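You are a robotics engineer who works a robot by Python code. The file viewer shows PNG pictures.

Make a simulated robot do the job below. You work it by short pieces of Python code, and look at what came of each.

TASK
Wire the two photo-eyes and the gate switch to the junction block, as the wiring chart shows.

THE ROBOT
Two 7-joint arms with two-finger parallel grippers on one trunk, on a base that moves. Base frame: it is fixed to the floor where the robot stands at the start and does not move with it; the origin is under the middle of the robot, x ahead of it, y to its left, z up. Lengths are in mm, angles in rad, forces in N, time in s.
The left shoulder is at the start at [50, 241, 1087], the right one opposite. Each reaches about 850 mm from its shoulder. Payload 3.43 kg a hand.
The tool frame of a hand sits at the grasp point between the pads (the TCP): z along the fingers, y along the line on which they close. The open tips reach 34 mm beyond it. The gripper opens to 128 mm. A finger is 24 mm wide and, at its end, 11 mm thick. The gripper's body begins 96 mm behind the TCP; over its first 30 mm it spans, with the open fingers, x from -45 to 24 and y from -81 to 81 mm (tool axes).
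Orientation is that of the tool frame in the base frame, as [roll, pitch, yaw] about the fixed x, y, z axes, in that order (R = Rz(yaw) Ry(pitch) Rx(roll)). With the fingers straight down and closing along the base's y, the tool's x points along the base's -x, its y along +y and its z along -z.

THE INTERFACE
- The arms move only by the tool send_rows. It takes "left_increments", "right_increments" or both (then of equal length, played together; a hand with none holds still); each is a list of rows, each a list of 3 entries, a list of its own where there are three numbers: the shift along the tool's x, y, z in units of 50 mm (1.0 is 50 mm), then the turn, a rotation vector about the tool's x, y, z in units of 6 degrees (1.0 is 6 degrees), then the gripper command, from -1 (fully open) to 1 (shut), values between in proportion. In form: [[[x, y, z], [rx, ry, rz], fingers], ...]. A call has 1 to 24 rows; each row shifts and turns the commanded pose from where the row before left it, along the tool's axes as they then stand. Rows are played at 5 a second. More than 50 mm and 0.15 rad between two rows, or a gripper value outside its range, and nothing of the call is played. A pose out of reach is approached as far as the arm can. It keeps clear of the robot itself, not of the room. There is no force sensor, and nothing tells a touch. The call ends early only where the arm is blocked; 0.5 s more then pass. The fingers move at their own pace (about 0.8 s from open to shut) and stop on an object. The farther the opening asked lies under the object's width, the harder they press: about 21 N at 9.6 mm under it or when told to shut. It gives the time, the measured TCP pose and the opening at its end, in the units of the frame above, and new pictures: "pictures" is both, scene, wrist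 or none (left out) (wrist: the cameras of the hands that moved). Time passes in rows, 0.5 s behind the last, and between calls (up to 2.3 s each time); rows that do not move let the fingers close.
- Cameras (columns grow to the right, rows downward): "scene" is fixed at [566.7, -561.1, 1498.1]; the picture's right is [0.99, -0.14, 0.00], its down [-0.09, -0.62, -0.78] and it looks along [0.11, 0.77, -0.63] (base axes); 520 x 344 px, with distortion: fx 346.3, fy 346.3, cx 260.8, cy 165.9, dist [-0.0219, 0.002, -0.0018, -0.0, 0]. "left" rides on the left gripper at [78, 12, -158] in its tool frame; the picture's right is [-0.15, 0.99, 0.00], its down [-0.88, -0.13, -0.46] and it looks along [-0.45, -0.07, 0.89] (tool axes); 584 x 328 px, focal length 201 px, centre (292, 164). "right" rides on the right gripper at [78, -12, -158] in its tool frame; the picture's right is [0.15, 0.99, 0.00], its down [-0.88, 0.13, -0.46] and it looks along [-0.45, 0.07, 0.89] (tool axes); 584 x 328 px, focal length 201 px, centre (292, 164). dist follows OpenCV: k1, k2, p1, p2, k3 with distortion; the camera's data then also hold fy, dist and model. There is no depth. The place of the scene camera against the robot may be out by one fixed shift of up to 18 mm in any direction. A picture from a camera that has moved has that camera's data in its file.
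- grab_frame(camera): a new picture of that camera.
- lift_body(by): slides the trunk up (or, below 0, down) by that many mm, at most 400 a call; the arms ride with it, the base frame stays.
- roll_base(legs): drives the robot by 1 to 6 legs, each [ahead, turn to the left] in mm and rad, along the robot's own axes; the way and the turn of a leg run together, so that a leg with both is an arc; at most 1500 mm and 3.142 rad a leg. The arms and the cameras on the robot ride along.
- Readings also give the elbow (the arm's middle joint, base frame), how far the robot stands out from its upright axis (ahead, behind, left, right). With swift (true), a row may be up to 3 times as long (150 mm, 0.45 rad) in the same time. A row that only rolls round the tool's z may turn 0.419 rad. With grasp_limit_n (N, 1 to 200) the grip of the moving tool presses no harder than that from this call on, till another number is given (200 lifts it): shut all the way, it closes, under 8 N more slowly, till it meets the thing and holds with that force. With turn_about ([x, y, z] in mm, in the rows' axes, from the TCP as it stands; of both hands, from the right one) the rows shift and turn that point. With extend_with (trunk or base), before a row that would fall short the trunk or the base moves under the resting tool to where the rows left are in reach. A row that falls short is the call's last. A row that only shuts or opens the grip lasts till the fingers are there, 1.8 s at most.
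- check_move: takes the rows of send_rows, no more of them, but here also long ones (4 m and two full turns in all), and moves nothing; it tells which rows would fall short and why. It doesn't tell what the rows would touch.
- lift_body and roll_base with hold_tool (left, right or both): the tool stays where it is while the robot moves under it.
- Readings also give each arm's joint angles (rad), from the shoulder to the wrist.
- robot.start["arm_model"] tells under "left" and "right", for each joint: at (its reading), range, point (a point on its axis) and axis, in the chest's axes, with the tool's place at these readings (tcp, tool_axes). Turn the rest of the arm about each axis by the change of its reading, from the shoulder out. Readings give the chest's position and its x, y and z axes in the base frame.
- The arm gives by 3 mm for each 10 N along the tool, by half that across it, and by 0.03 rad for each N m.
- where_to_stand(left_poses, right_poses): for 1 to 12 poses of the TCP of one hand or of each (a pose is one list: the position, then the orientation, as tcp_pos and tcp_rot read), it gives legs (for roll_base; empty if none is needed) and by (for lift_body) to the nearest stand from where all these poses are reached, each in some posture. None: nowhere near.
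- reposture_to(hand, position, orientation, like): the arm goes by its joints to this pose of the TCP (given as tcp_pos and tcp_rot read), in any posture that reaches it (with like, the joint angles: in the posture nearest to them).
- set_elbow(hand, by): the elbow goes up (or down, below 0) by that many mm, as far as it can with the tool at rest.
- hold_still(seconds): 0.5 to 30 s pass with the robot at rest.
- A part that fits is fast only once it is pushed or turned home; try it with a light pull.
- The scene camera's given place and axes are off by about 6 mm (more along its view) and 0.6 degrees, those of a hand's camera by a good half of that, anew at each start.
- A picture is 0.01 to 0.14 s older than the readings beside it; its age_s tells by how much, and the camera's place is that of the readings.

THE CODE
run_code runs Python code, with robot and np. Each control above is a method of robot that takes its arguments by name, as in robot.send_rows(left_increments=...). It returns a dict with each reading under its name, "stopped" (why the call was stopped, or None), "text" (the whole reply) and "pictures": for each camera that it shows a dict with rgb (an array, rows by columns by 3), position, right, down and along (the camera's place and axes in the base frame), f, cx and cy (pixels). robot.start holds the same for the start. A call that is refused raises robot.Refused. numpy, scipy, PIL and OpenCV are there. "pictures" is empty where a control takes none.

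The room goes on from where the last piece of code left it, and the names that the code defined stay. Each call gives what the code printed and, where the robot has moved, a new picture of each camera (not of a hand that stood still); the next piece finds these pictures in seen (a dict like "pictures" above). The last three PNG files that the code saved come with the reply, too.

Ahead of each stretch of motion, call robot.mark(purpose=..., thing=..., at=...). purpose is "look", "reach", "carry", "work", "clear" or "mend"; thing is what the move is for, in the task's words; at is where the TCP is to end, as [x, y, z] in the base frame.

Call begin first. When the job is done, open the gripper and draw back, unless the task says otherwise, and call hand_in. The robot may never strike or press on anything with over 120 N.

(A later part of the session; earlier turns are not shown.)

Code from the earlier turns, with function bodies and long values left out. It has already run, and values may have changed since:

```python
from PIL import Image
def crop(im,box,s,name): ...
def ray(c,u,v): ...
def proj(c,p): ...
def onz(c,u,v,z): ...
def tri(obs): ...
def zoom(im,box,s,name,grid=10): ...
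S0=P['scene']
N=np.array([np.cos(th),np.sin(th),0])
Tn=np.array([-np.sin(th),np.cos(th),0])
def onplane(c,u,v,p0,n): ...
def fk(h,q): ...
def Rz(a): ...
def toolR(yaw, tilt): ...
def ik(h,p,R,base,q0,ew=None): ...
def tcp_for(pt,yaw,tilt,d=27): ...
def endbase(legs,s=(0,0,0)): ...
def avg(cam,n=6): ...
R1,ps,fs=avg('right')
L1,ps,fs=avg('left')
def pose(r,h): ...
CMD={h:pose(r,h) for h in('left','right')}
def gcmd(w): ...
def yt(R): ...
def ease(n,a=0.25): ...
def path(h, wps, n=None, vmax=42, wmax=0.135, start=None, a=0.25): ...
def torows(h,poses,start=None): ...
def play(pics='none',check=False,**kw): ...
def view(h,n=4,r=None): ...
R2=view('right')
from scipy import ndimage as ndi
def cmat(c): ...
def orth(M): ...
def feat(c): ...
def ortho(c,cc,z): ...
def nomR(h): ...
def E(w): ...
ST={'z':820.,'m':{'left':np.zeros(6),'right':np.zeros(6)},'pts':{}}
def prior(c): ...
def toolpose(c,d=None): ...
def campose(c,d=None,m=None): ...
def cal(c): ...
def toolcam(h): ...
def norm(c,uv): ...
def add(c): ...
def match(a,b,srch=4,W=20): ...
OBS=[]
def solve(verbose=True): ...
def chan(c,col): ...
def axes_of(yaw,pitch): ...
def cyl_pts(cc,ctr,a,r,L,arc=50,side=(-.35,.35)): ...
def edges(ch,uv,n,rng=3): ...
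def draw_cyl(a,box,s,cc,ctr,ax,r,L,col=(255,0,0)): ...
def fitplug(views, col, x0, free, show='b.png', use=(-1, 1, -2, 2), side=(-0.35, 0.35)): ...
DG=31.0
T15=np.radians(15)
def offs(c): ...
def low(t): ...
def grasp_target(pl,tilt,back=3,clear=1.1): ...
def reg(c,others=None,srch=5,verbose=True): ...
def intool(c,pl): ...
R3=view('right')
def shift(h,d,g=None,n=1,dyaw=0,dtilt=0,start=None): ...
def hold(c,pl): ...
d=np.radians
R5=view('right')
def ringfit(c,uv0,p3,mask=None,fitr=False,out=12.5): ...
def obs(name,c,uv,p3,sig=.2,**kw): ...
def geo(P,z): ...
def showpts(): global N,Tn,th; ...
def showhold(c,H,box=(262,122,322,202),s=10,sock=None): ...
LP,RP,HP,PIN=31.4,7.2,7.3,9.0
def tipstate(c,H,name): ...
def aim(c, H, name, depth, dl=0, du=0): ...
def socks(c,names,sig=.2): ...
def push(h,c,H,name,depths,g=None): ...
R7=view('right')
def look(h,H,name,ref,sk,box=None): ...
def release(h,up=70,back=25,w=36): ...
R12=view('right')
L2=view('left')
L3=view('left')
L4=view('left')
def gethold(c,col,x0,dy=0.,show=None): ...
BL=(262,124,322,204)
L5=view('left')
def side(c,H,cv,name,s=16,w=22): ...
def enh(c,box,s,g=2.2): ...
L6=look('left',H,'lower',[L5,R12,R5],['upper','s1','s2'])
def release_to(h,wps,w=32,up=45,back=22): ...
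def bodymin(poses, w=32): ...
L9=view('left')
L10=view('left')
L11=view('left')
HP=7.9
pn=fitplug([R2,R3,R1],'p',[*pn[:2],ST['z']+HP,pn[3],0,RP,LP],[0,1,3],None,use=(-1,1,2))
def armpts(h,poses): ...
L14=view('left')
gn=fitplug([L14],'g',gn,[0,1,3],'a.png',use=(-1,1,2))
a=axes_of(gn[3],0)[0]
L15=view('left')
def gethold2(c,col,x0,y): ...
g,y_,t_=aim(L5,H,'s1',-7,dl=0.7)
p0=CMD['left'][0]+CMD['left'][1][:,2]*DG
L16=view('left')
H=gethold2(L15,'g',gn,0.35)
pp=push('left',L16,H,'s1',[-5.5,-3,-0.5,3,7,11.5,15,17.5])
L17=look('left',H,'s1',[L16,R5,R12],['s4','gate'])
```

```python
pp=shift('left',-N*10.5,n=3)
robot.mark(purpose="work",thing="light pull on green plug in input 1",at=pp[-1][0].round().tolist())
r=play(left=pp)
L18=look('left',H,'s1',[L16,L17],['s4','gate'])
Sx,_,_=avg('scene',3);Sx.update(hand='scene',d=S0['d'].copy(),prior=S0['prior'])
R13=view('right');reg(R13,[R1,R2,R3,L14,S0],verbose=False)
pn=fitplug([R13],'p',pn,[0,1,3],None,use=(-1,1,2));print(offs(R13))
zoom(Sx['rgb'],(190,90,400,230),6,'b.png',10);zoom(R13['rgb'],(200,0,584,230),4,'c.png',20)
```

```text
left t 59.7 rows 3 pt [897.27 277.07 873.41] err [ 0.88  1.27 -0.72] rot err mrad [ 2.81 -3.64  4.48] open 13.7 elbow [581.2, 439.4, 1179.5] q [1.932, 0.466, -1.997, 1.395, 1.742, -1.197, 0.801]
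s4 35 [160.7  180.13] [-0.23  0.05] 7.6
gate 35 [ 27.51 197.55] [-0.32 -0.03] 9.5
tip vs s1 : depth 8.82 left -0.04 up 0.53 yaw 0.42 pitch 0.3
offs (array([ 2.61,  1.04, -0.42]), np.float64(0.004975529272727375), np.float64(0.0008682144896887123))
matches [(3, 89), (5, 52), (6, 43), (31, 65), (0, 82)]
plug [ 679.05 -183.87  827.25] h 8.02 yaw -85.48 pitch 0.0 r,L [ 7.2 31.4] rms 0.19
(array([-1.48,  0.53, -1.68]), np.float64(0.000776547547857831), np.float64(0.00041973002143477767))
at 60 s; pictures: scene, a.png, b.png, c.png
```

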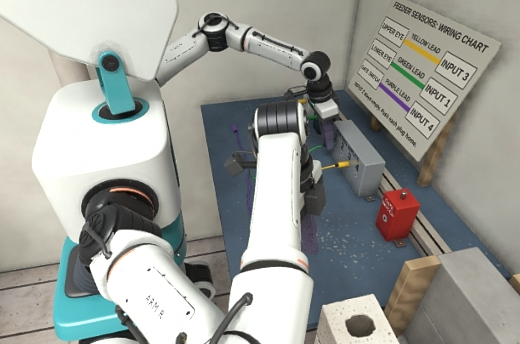

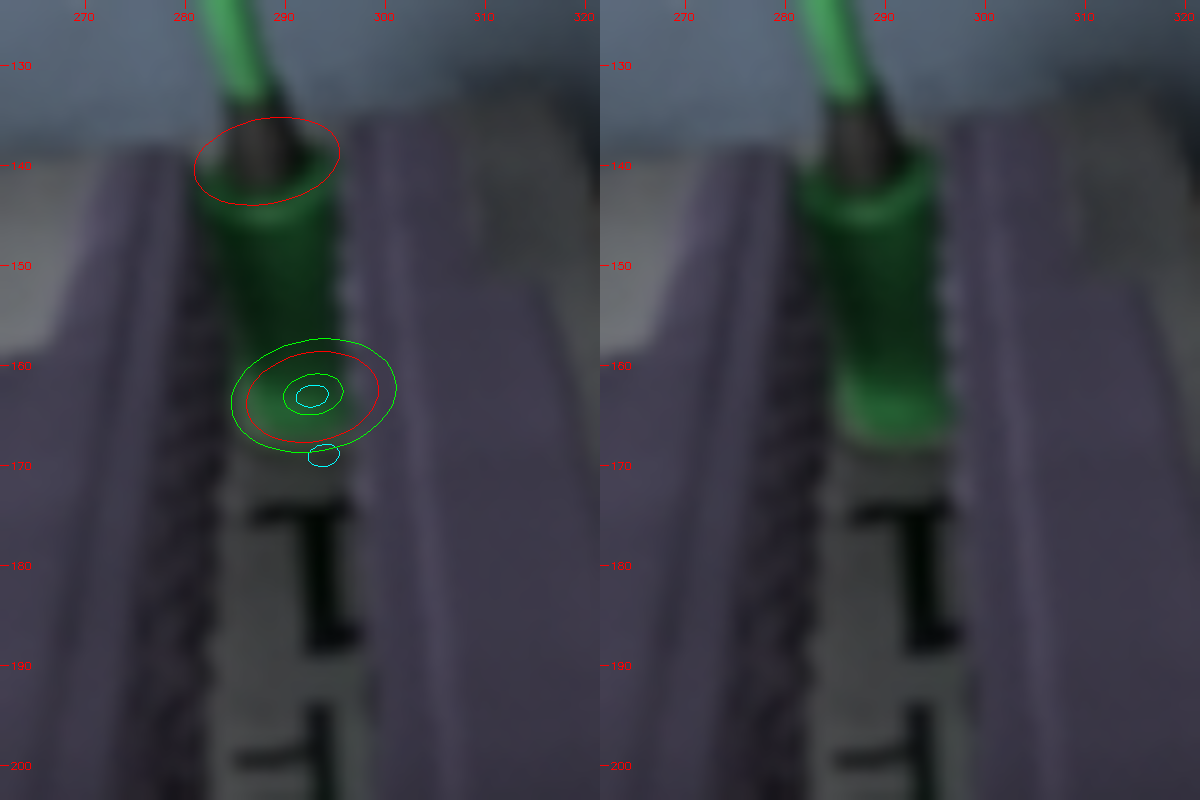

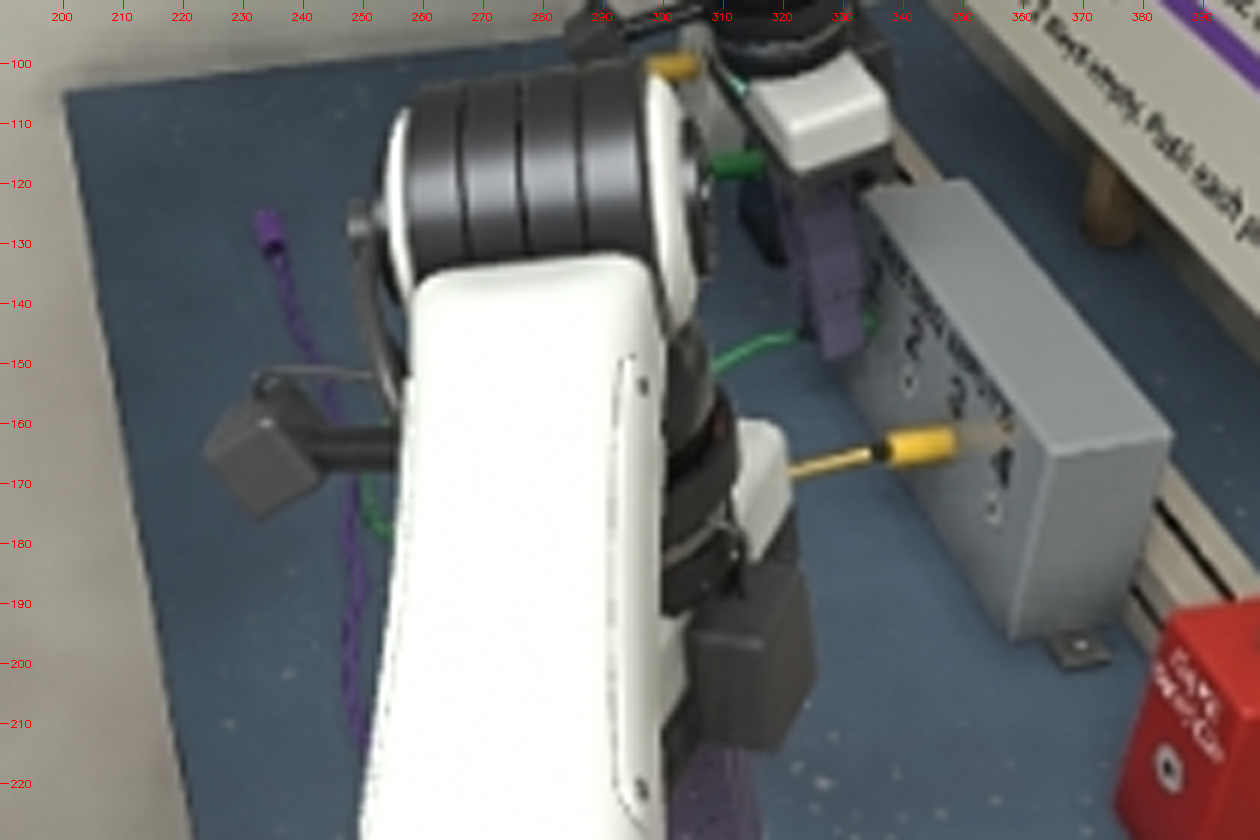

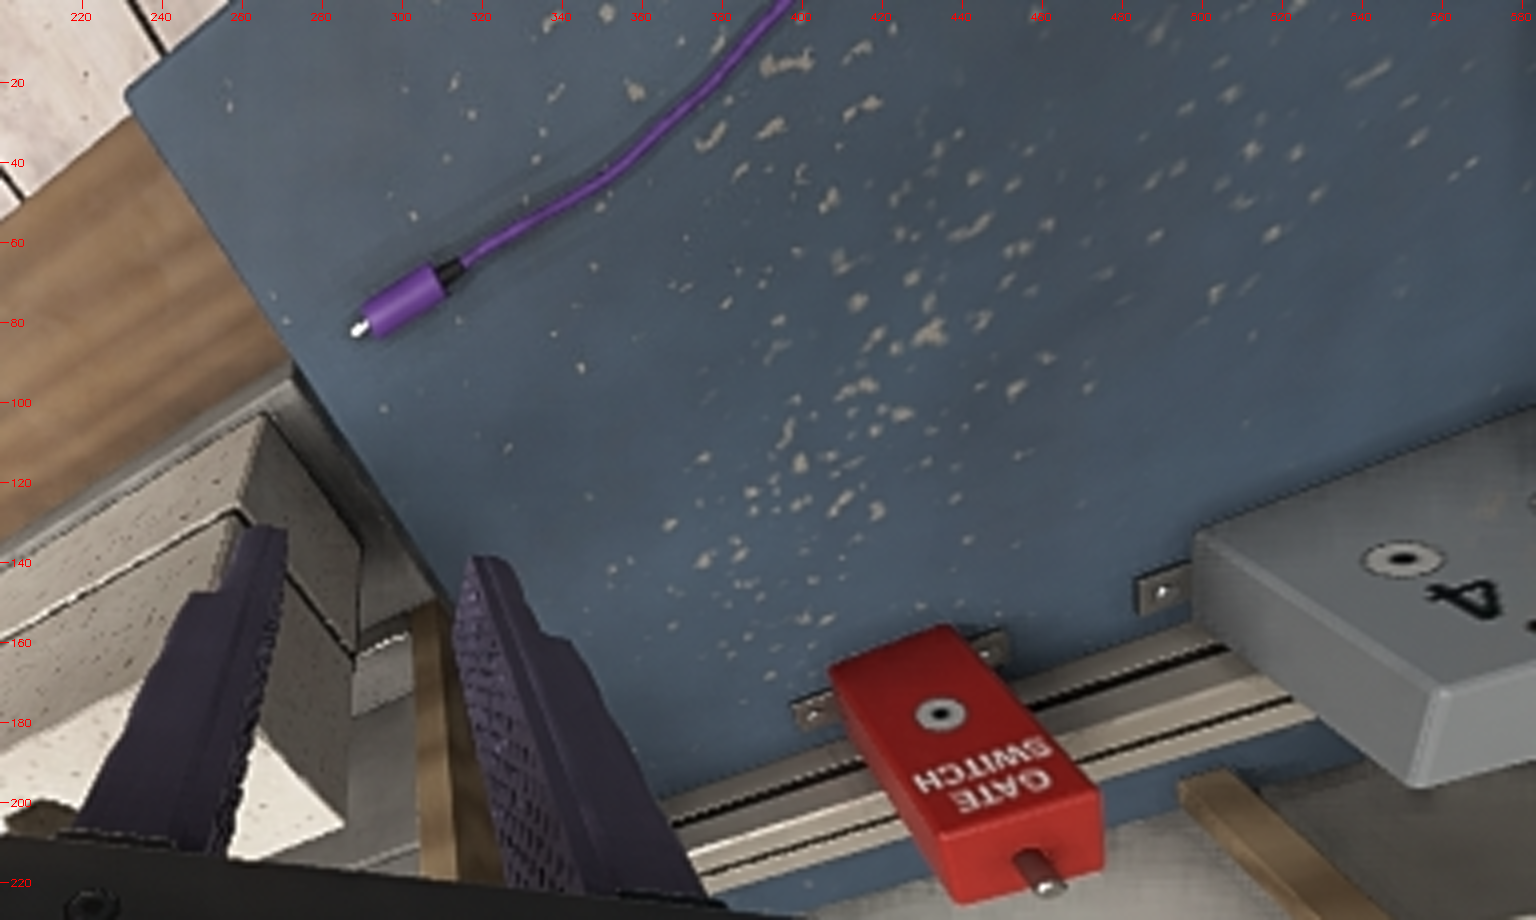

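```python
c0=onz(cal(L10),531,95,ST['z']+HP)
pf=fitplug([L10,L1],'p',[*c0,d(93),0,RP,LP],[0,1,3],'a.png',use=(-1,1,2))
def cen(c,box):
    x0,y0,x1,y1=box;ch=chan(c,'p')[y0:y1,x0:x1];w=np.clip(ch-np.median(ch)-15,0,None);v,u=ndi.center_of_mass(w);return np.array([u+x0,v+y0])
print(cen(S0,(228,121,241,132)),cen(Sx,(228,121,241,132)))
o=offs(L4);g=grasp_target(pf,T15,clear=2.4,back=3);gy=pf[3]-o[1]
a_,b_=release_to('left',[([720,390,925],d(55),T15,40),(g-o[0]-toolR(gy,T15)[:,2]*42,gy,T15,None),(g-o[0],gy,T15-o[2],None)],up=50)
print(len(b_));print(bodymin(b_));play(left=b_,check=True)
A=armpts('left',b_);print([x[0][0].round() for x in A[::4]],A[-1][1:])
```

```text
plug [624.92 483.   827.13] h 7.9 yaw 94.65 pitch 0.0 r,L [ 7.2 31.4] rms 0.27
[234.42 127.87] [234.41 127.76]
22
[[ 75.  90. 112. 126. 131. 136. 141. 146. 151. 156. 163. 175. 178. 183.
  190. 198. 201. 200. 198. 196. 194. 194.]
 [  7.  12.  20.  32.  48.  64.  79.  95. 110. 127. 146. 155. 166. 182.
  198. 214. 227. 234. 235. 236. 235. 235.]]
22 every row is in reach
[array([ 582.,  438., 1181.]), array([ 553.,  459., 1209.]), array([ 498.,  503., 1220.]), array([ 443.,  536., 1212.]), array([ 397.,  563., 1179.]), array([ 384.,  573., 1151.])] (array([ 2.28,  1.24, -2.38,  2.15,  1.49, -1.52,  2.33]), np.float64(2.224574292875988e-05))
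at 60 s; pictures: scene, a.png
```

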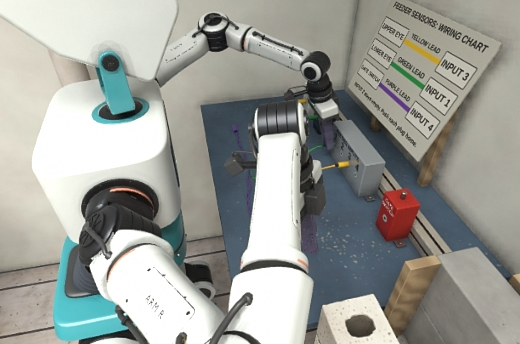

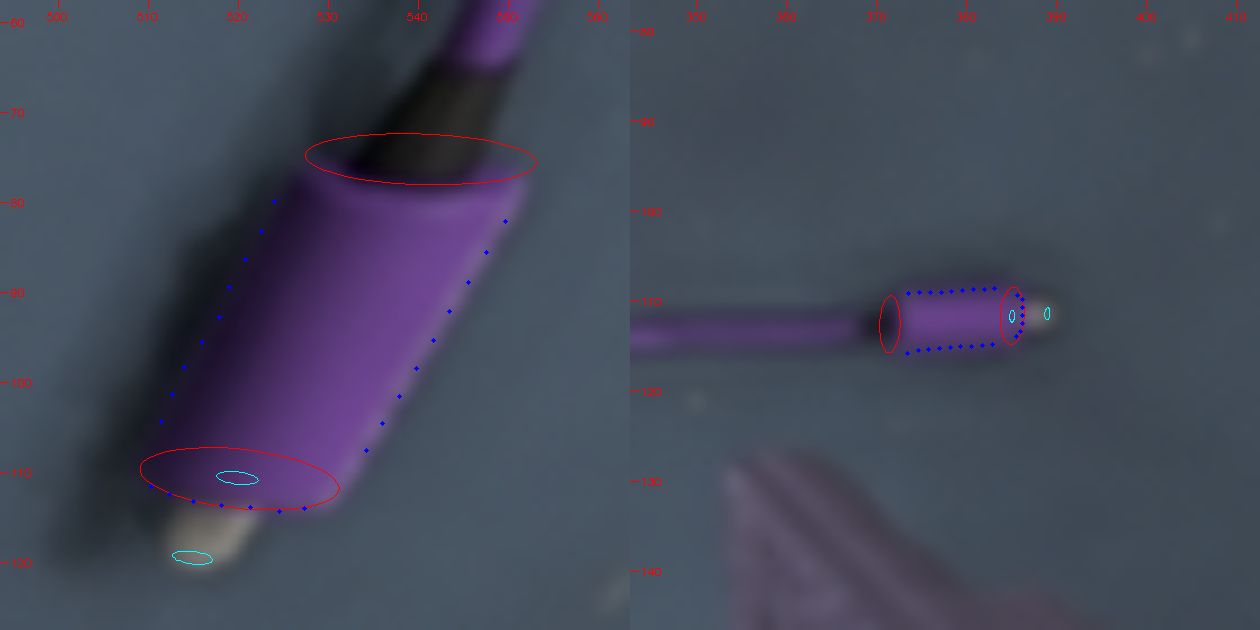

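```python
robot.mark(purpose="clear",thing="green plug in input 1",at=a_[0][0].round().tolist())
r=play(left=a_[:2])
robot.mark(purpose="reach",thing="purple lead's left plug",at=b_[-1][0].round().tolist())
r=play(left=b_)
L19=view('left');reg(L19,[L2,L3,L9,L10,L1,R1,L11],verbose=False);print({k:proj(cal(L19),v).round(1) for k,v in ST['pts'].items()})
pf=fitplug([L19],'p',pf,[0,1,3],'a.png',use=(-1,1,2));intool(L19,pf);print(offs(L19),L19['d'])
```

```text
left t 60.6 rows 2 pt [899.07 275.33 871.05] err [ 0.88 -0.48 -3.02] rot err mrad [-0.82  3.08  0.64] open 31.5 elbow [585.4, 439.8, 1176.7] q [1.927, 0.464, -1.995, 1.386, 1.749, -1.199, 0.791]
left t 65.3 rows 22 pt [624.01 480.38 826.91] err [-0.15  0.01 -0.31] rot err mrad [8.67 0.17 0.99] open 40.1 elbow [383.7, 577.0, 1132.5] q [2.119, 1.276, -2.189, 2.155, 1.456, -1.597, 2.332]
matches [(17, 6), (18, 1), (25, 9), (26, 10), (4, 1), (3, 3), (27, 13)]
{'gate': array([691.3, 553.7]), 'lower': array([-86.4, 177.2]), 's1': array([-1307.5,  -414.8]), 's2': array([-13990.4,  -6561.4]), 's3': array([2460.9, 1411.5]), 's4': array([1323.3,  860.2]), 'upper': array([ 61.2, 248.6])}
plug [624.97 482.73 827.13] h 7.88 yaw 94.32 pitch 0.0 r,L [ 7.2 31.4] rms 0.08
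plug in tool [-2.91 -0.42 32.34] dyaw -0.55 tilt 15.32 tip clearance 2.34
(array([ 0.64, -0.56,  0.5 ]), np.float64(0.00028858005838294787), np.float64(0.008094292239456624)) [ 0.09 -0.49  0.35  0.22  0.55 -0.41]
at 65 s; pictures: scene, left, a.png
```

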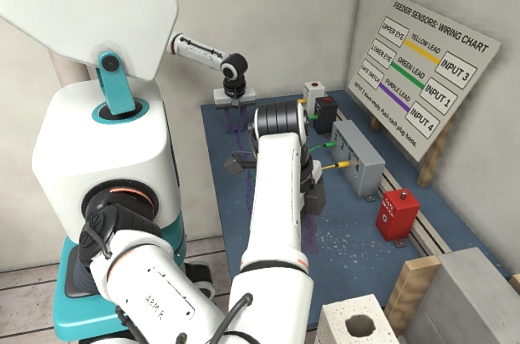

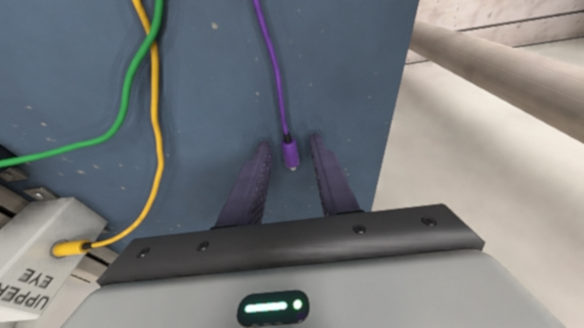

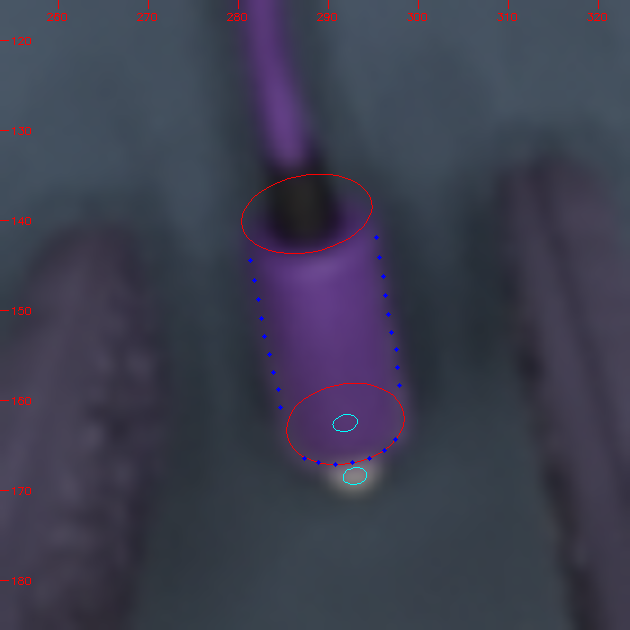

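```python
r=play(left=shift('left',[0.7,-0.3,-1.3],1.0))
L20=view('left');reg(L20,[L19,L2,L9,L10,L11],verbose=False)
H=gethold(L20,'p',pf,show='b.png');print(H,offs(L20));intool(L20,pf)
H=gethold2(L20,'p',pf,0.35)
Image.fromarray(np.hstack([showhold(L20,H,BL),enh(L20,BL,10,1.8)])).save('a.png')
```

```text
left t 66.1 rows 1 pt [626.09 480.   825.96] err [1.25 0.11 0.09] rot err mrad [2.6 0.8 1.3] open 13.7 elbow [383.2, 576.5, 1128.7] q [2.115, 1.278, -2.187, 2.15, 1.457, -1.592, 2.327]
matches [(37, 27), (17, 6), (25, 10), (26, 11), (27, 14)]
plug [625.04 482.54 827.18] h 7.9 yaw 94.87 pitch 0.0 r,L [ 7.2 31.4] rms 0.4
(array([-3.06,  0.59, 30.9 ]), array([-0.97, -0.  ,  0.26])) (array([ 1.  , -0.14,  0.44]), np.float64(0.00035594340332067986), np.float64(0.0023048488098165176))
plug in tool [-3.24  0.64 30.99] dyaw -0.55 tilt 14.99 tip clearance 1.01
plug [625.04 482.54 827.18] h 7.9 yaw 94.87 pitch 0.0 r,L [ 7.2 31.4] rms 0.4
at 66 s; pictures: scene, left, b.png, a.png
```

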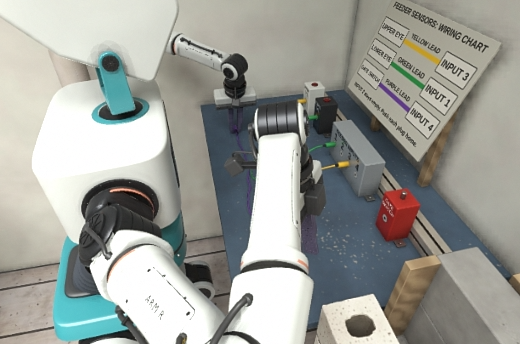

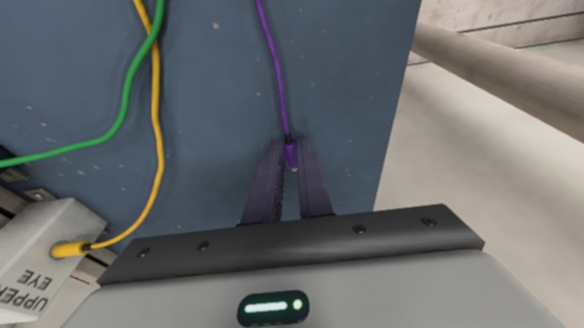

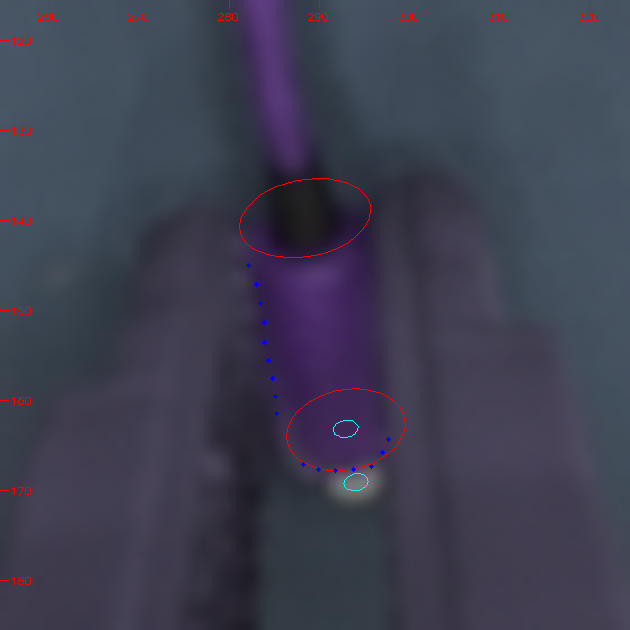

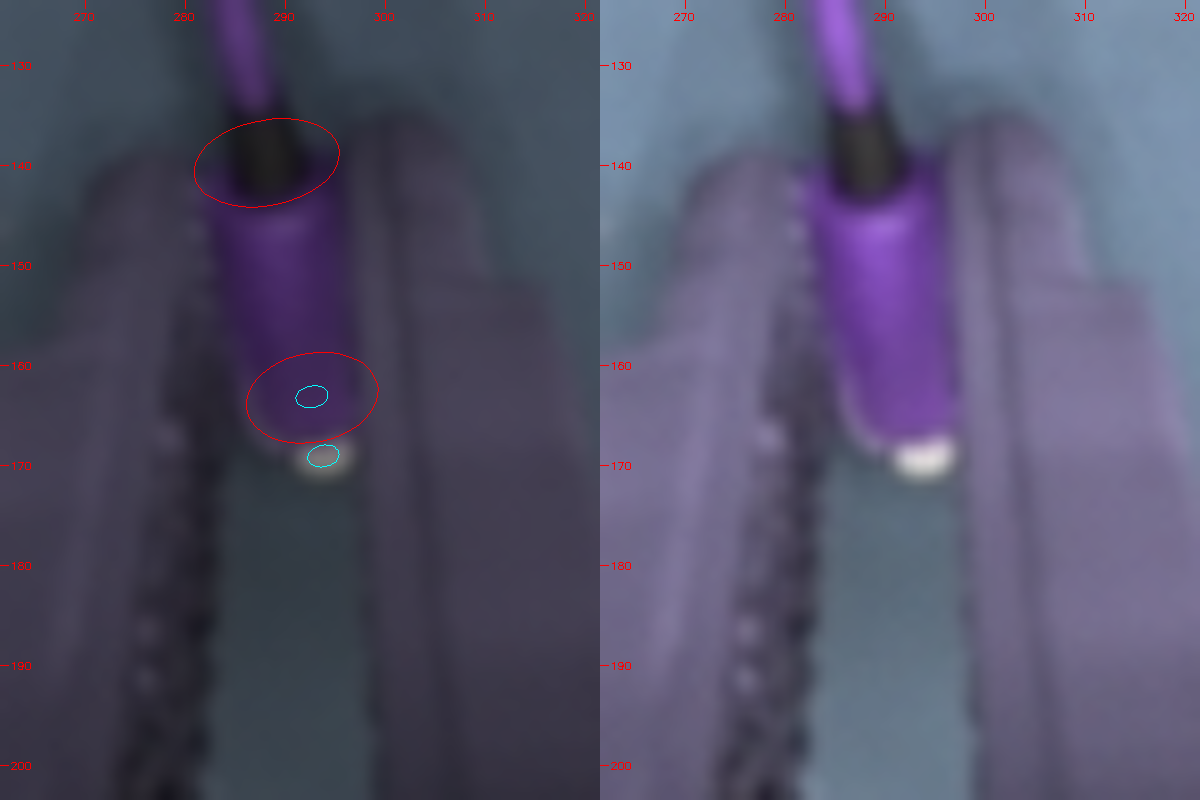

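```python
g,y_,t_=aim(L16,H,'s4',-7,dl=0.3);print(g,np.degrees([y_,t_]))
p0=CMD['left'][0]+CMD['left'][1][:,2]*DG
pp=path('left',[(p0+[6,-8,45],d(86),t_,None),([720,300,930],d(35),t_,None),([815,140,918],d(8),t_,None),(g-N*24+[0,0,4],y_,t_,None),(g,y_,t_,None)])
print(bodymin(pp));play(left=pp,check=True);print(np.array([p+R[:,2]*DG for p,R,_ in pp[-8:]]).round())
robot.mark(purpose="carry",thing="purple lead's plug to input 4",at=pp[-1][0].round().tolist())
r=play(left=pp)
L21=view('left');reg(L21,[R5,R12,L16,R7,R13,L14],verbose=False)
print({k:proj(cal(L21),v).round(1) for k,v in ST['pts'].items()})
socks(L21,['gate','s2','s4*'],.25);solve(False)
H=gethold2(L20,'p',pf,0.35);tipstate(L21,H,'s4')
Image.fromarray(np.hstack([showhold(L21,H,BL,sock=ST['pts']['s4']),enh(L21,BL,10,1.6)])).save('a.png')
```

```text
[893.72 125.11 874.26] [ 4.64 15.23]
[[194. 196. 199. 199. 199. 199. 201. 202. 198. 195. 190. 185. 178. 168.
  154. 129. 100.  84.  77.  76.]
 [248. 247. 245. 240. 233. 224. 214. 207. 195. 182. 169. 155. 141. 123.
  103.  79.  57.  39.  27.  22.]]
20 every row is in reach
[[765. 205. 927.]
 [787. 168. 923.]
 [811. 143. 919.]
 [836. 130. 903.]
 [859. 124. 883.]
 [877. 123. 876.]
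 [890. 125. 875.]
 [894. 125. 874.]]
left t 70.5 rows 20 pt [895.61 126.1  872.49] err [ 1.9   0.85 -1.77] rot err mrad [3.48 0.02 4.56] open 13.7 elbow [629.0, 345.1, 1162.3] q [1.838, 0.14, -1.834, 1.274, 1.66, -1.306, 1.049]
matches [(8, 63), (15, 44), (33, 49), (10, 40), (36, 53), (31, 35)]
{'gate': array([156.1, 191. ]), 'lower': array([596.2, 135.5]), 's1': array([431.9, 156.1]), 's2': array([384.9, 162. ]), 's3': array([339.2, 167.8]), 's4': array([294.8, 173.4]), 'upper': array([726.1, 119.1])}
gate 39 [156.06 190.91] [-0.08 -0.09] 7.4
s2 39 [384.97 161.93] [ 0.09 -0.13] 5.6
s4 39 [294.87 173.27] [ 0.15 -0.15] 5.7
plug [625.02 482.54 827.22] h 7.9 yaw 94.87 pitch 0.0 r,L [ 7.2 31.4] rms 0.39
tip vs s4 : depth -6.24 left -0.21 up -0.59 yaw 0.48 pitch 0.21
at 71 s; pictures: scene, left, a.png
```

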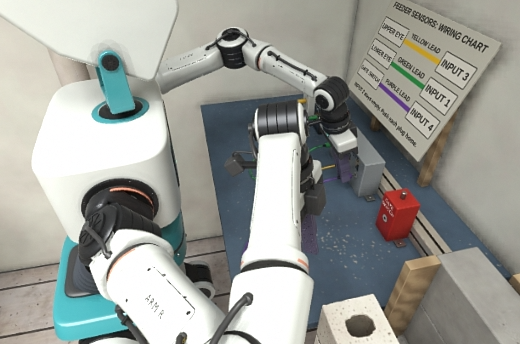

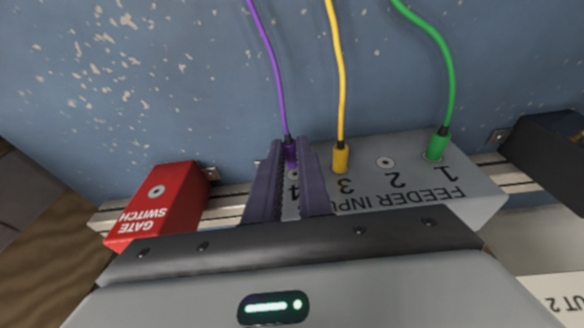

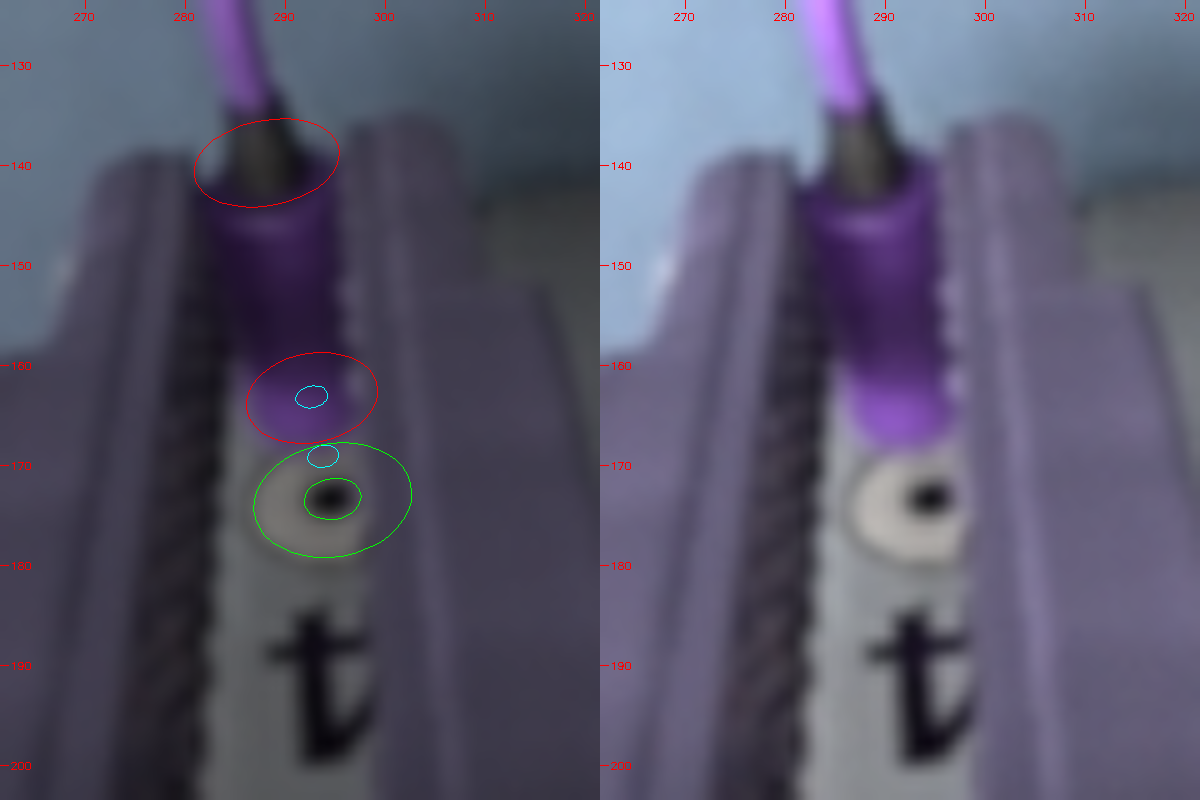

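```python
pp=push('left',L21,H,'s4',[-4,-1.5,1,4,8,12,15,17.5])
robot.mark(purpose="work",thing="push purple plug home in input 4",at=pp[-1][0].round().tolist())
r=play(left=pp)
L22=look('left',H,'s4',[L21,R5,R12],['s2','gate']);print(offs(L21))
```

```text
left t 73.0 rows 8 pt [910.02 127.74 874.11] err [-6.73  0.17 -0.7 ] rot err mrad [ 3.99 19.44  4.47] open 13.7 elbow [631.4, 333.5, 1158.8] q [1.812, 0.096, -1.817, 1.147, 1.682, -1.333, 0.951]
s2 40 [387.08 150.56] [ 0.05 -0.08] 5.8
gate 40 [149.57 183.57] [ 0.06 -0.06] 7.5
tip vs s4 : depth 8.31 left -0.1 up -0.12 yaw -0.14 pitch -0.97
offs (array([-7.59, -0.27, -1.09]), np.float64(0.0035162506089378986), np.float64(-0.017376388057072978))
(array([ 1.63,  0.5 , -1.46]), np.float64(0.006068851755280935), np.float64(-0.0007828797992876502))
at 73 s; pictures: scene, left, a.png
```

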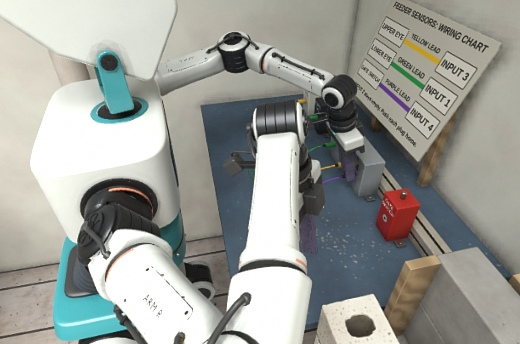

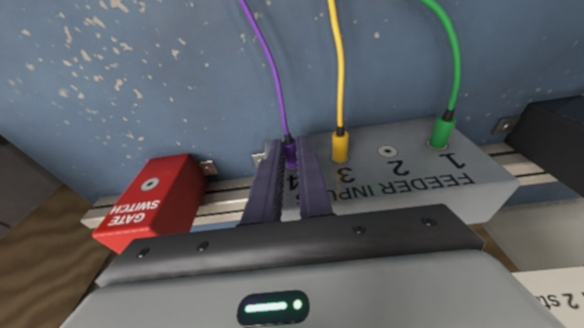

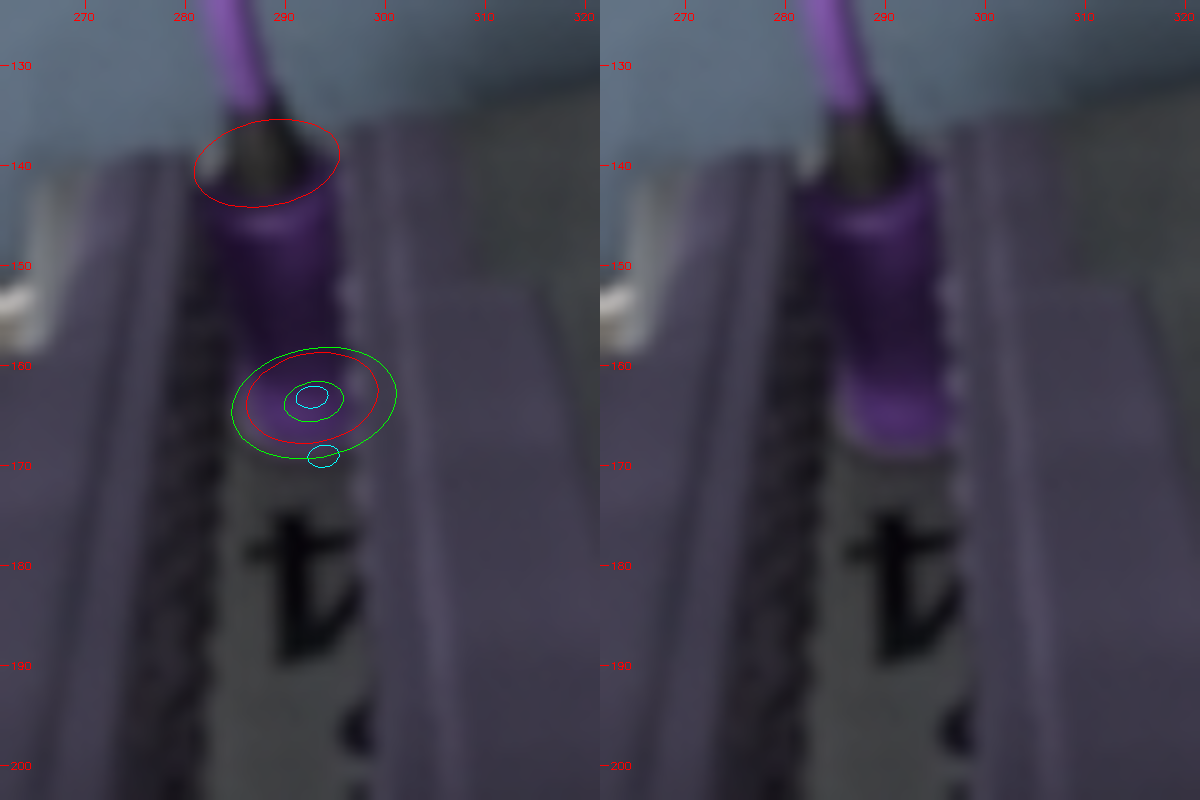

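```python
pp=shift('left',-N*11.2,n=3)
robot.mark(purpose="work",thing="light pull on purple plug in input 4",at=pp[-1][0].round().tolist())
r=play(left=pp)
L23=look('left',H,'s4',[L21,L22],['s2','gate'])
R14=view('right');reg(R14,[R13,R1],verbose=False)
pn=fitplug([R14],'p',pn,[0,1,3],'b.png',use=(-1,1,2));print(offs(R14))
zoom(R14['rgb'],(200,0,584,230),4,'c.png',20)
```

```text
left t 73.8 rows 3 pt [910.48 128.6  873.01] err [ 4.13  1.95 -2.  ] rot err mrad [ 2.93 -5.7   3.75] open 13.7 elbow [631.3, 337.0, 1158.0] q [1.819, 0.122, -1.819, 1.208, 1.653, -1.311, 0.995]
s2 41 [387.16 150.88] [ 0.13 -0.23] 5.7
gate 41 [149.59 183.15] [-0.08 -0.06] 7.9
tip vs s4 : depth 8.2 left -0.09 up 0.04 yaw -0.03 pitch 0.3
offs (array([ 3.49,  0.59, -1.51]), np.float64(0.005486732015143492), np.float64(0.004862258695099209))
matches [(36, 125), (3, 88)]
plug [ 684.82 -190.26  827.25] h 7.89 yaw -78.41 pitch 0.0 r,L [ 7.2 31.4] rms 1.13
(array([-0.79,  0.56, -1.59]), np.float64(0.0009054679345679162), np.float64(-0.0007833452798611806))
at 74 s; pictures: scene, a.png, b.png, c.png
```

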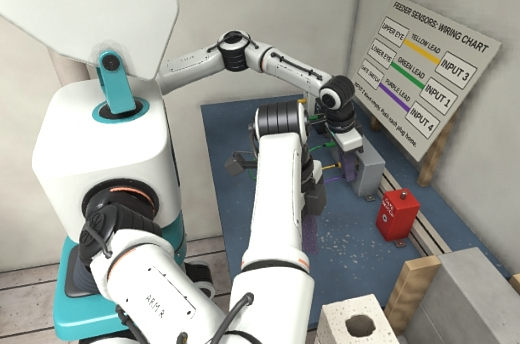

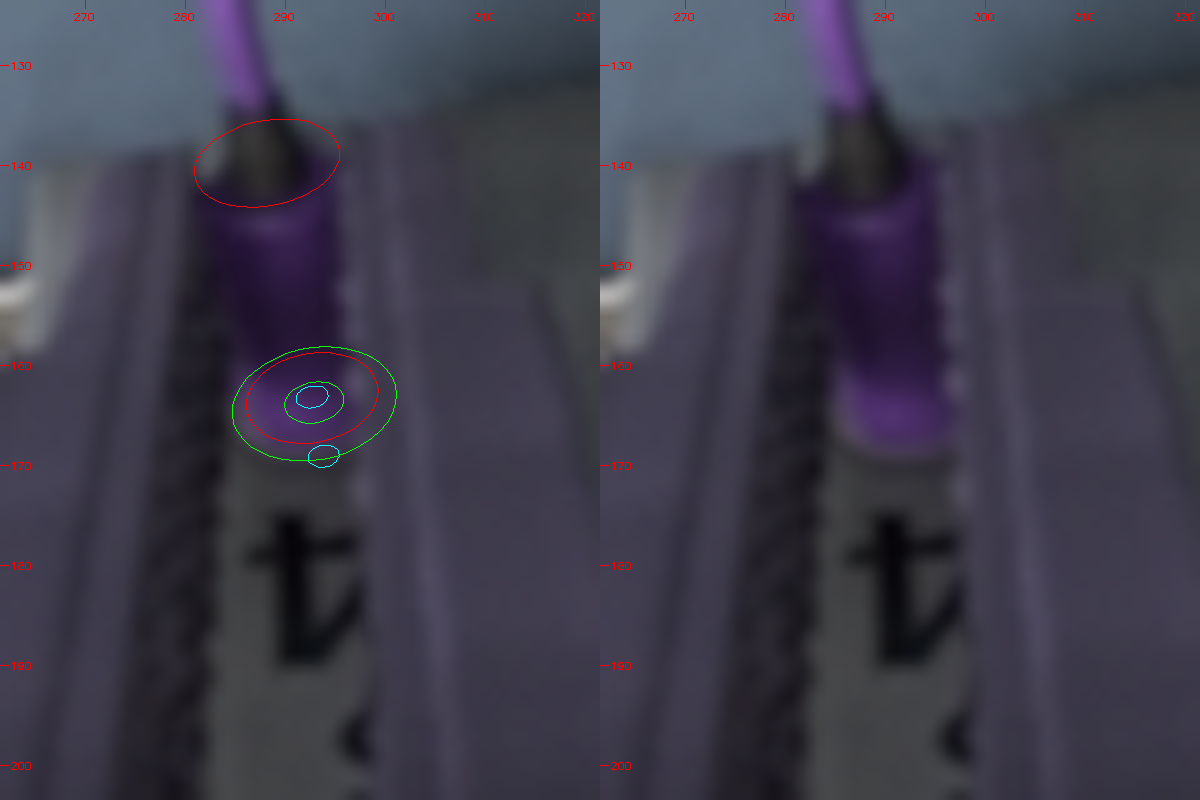

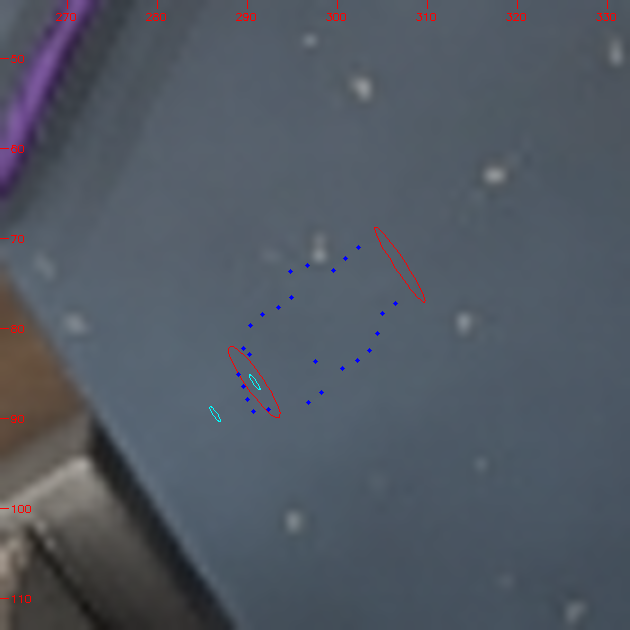

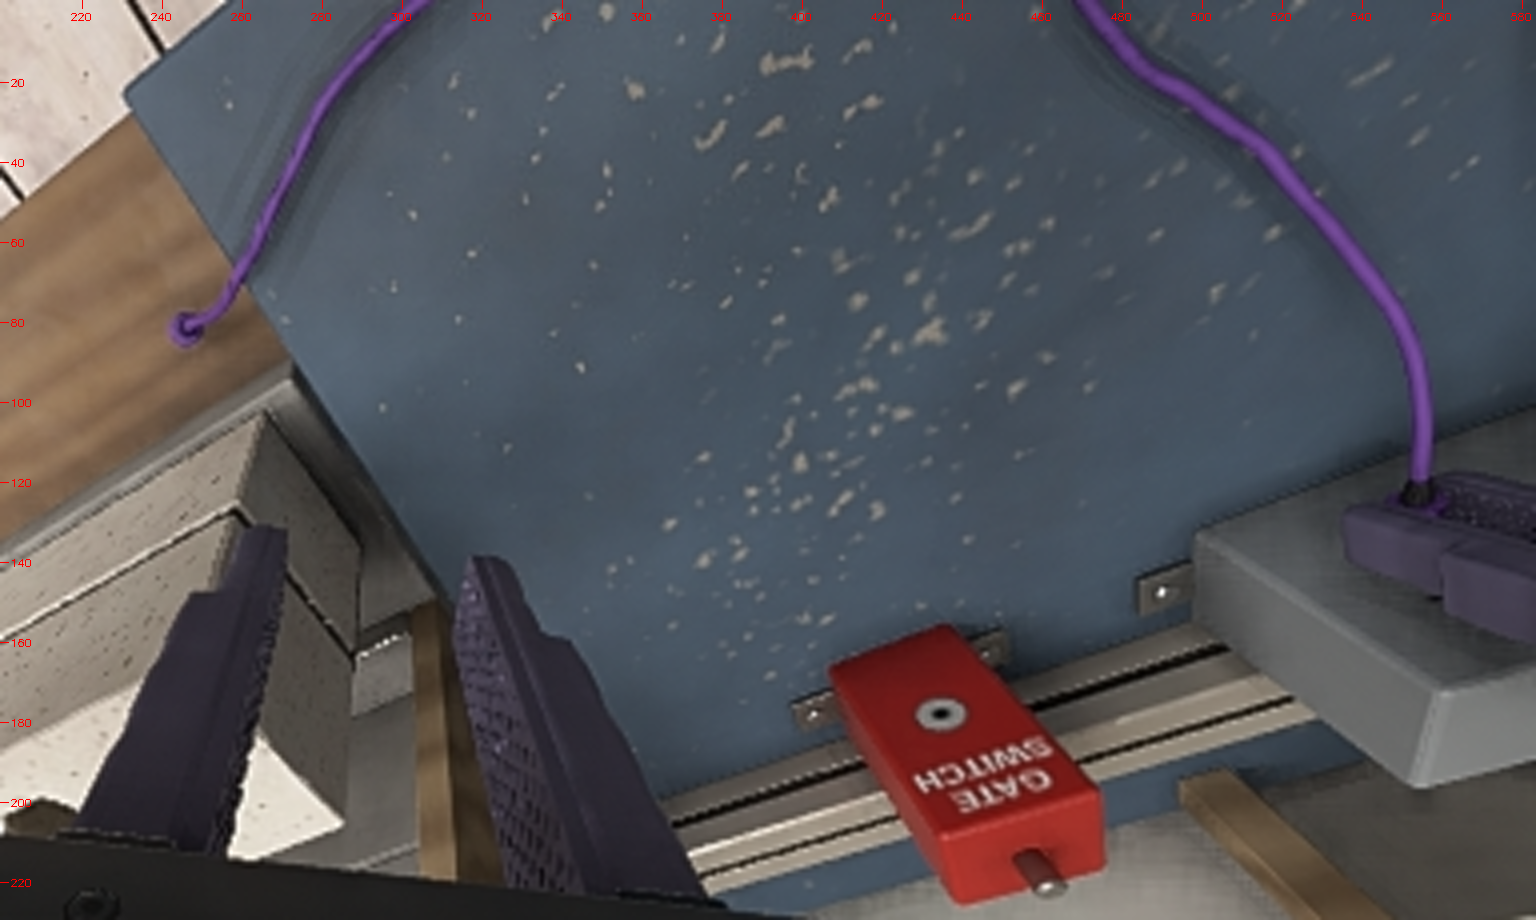

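```python
R14=R14;cc=cal(R14);ch=chan(R14,'p')
def trace(c,col,pts,z):
    ch=chan(c,col);out=[];pts=np.array(pts,float)
    for i,p in enumerate(pts):
        t=pts[min(i+1,len(pts)-1)]-pts[max(i-1,0)];n=np.array([-t[1],t[0]])/np.linalg.norm(t);s=np.arange(-6,6.01,.25)
        pr=ndi.map_coordinates(ch,[p[1]+n[1]*s,p[0]+n[0]*s],order=1,mode='nearest');w=np.clip(pr-(pr.max()+pr.min())/2,0,None);q=p+n*(w@s)/w.sum();out.append(onz(cal(c),*q,z))
    return np.array(out)
cab=trace(R14,'p',[(303,2),(293,11),(284,20),(278,29),(273,39),(269,48),(265,57),(261,65),(257,73)],ST['z']+2.5);print(cab,np.degrees(np.arctan2(*np.diff(cab,axis=0).T[1::-1])))
print('edge',[onz(cc,u,v,ST['z']) for u,v in((231,24),(260,68),(273,90),(309,146))])
for z in(800,785,770,755):print(z,onz(cc,245.5,81.5,z),14.6*201/((onz(cc,245.5,81.5,z)-cc['position'])@cc['along']))
print(trace(R14,'p',[(471,2),(487,18),(513,37),(535,60),(550,82)],ST['z']+5))
zoom(R14['rgb'],(215,0,315,110),10,'a.png',10)
Sx,_,_=avg('scene',3);Sx.update(hand='scene',d=S0['d'].copy(),prior=S0['prior']);print(proj(cal(Sx),[660,-262,785]))
zoom(Sx['rgb'],(200,140,340,344),5,'b.png',10)
```

```text
[[ 602.06 -145.32  821.86]
 [ 604.92 -160.59  821.86]
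 [ 608.75 -175.28  821.86]
 [ 614.06 -187.18  821.86]
 [ 621.44 -198.89  821.86]
 [ 627.86 -210.15  821.86]
 [ 634.99 -221.67  821.86]
 [ 641.57 -232.83  821.86]
 [ 648.22 -244.73  821.86]] [-79.41 -75.38 -65.94 -57.81 -60.3  -58.23 -59.46 -60.83]
edge [array([ 579.94, -242.28,  819.36]), array([ 644.93, -237.04,  819.36]), array([ 682.91, -236.1 ,  819.36]), array([ 810.09, -227.84,  819.36])]
800 [ 654.65 -275.73  800.  ] 8.609424701620844
785 [ 657.08 -281.09  785.  ] 8.256354469089068
770 [ 659.5  -286.46  770.  ] 7.931102068537317
755 [ 661.93 -291.82  755.  ] 7.630504520083005
[[696.94  43.26 824.36]
 [725.32  60.83 824.36]
 [764.25  94.72 824.36]
 [813.19 125.96 824.36]
 [860.72 153.03 824.36]]
[284.96 349.05]
at 74 s; pictures: a.png, b.png
```

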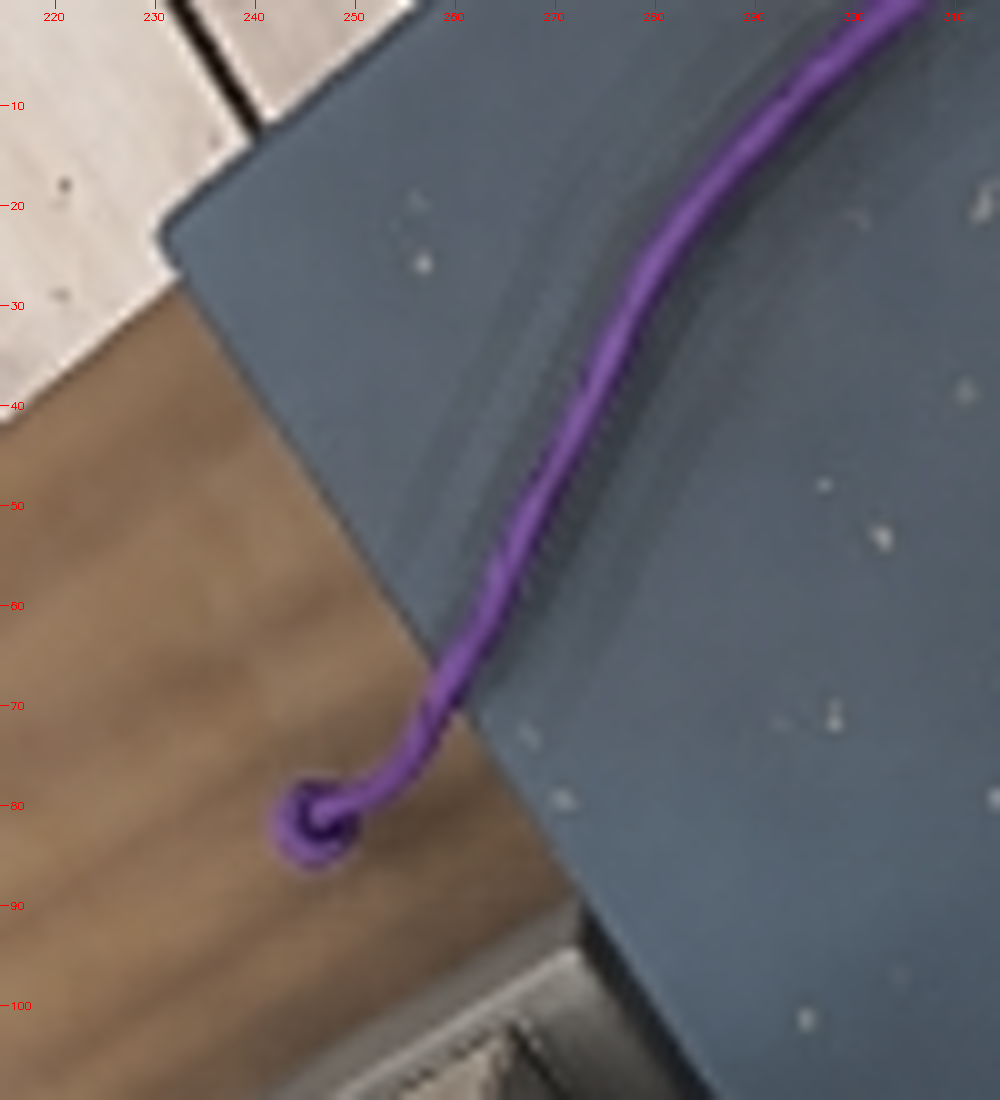

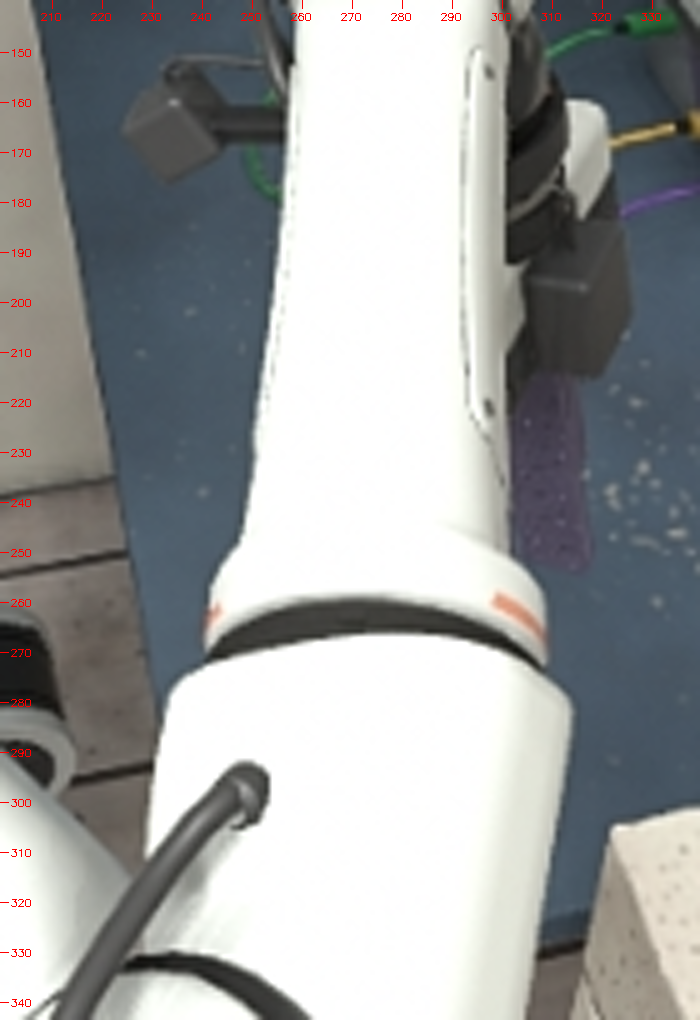

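```python
cg=np.array([637.3,-225.6,ST['z']+3.6]);cy=d(-59.5)
for t in (0,-3,-6):
    q=path('right',[(cg+[0,0,35],cy,d(t),26),(cg,cy,d(t),26)])
    A=armpts('right',q);print(t,A[-1][1:],A[-1][0][0].round());play(right=q,check=True)
# near corner of the block wall
print(tri([(cal(R14),285.5,205.5),(cal(S0),373,293.5)]),tri([(cal(R14),238,167),(cal(S0),321.5,305)]))
```

```text
0 (array([ 2.2 ,  1.44, -2.21,  2.48, -1.51,  1.51, -0.93]), np.float64(7.910465877076016)) [ 516. -496. 1110.]
8 right hand would fall short: row 6 (row 6: joint 4 at its end (1 is at the shoulder); short by 9.0 mm and 0.0 rad; the last pose is in reach with the trunk moved by -50.0 mm; with extend_with the robot looks for a place from which the rows are in reach)
-3 (array([ 1.97,  1.51, -1.97,  2.48, -1.5 ,  1.53, -0.97]), np.float64(2.3791234002997887)) [ 502. -501. 1094.]
8 every row is in reach
-6 (array([ 1.93,  1.55, -1.92,  2.46, -1.47,  1.51, -1.03]), np.float64(6.0065381528630685e-05)) [ 491. -504. 1089.]
9 every row is in reach
(array([ 800.81, -268.39,  960.7 ]), [0.1, 0.1]) (array([ 706.46, -280.82,  969.13]), [1.7, 1.7])
at 74 s; pictures: scene
```

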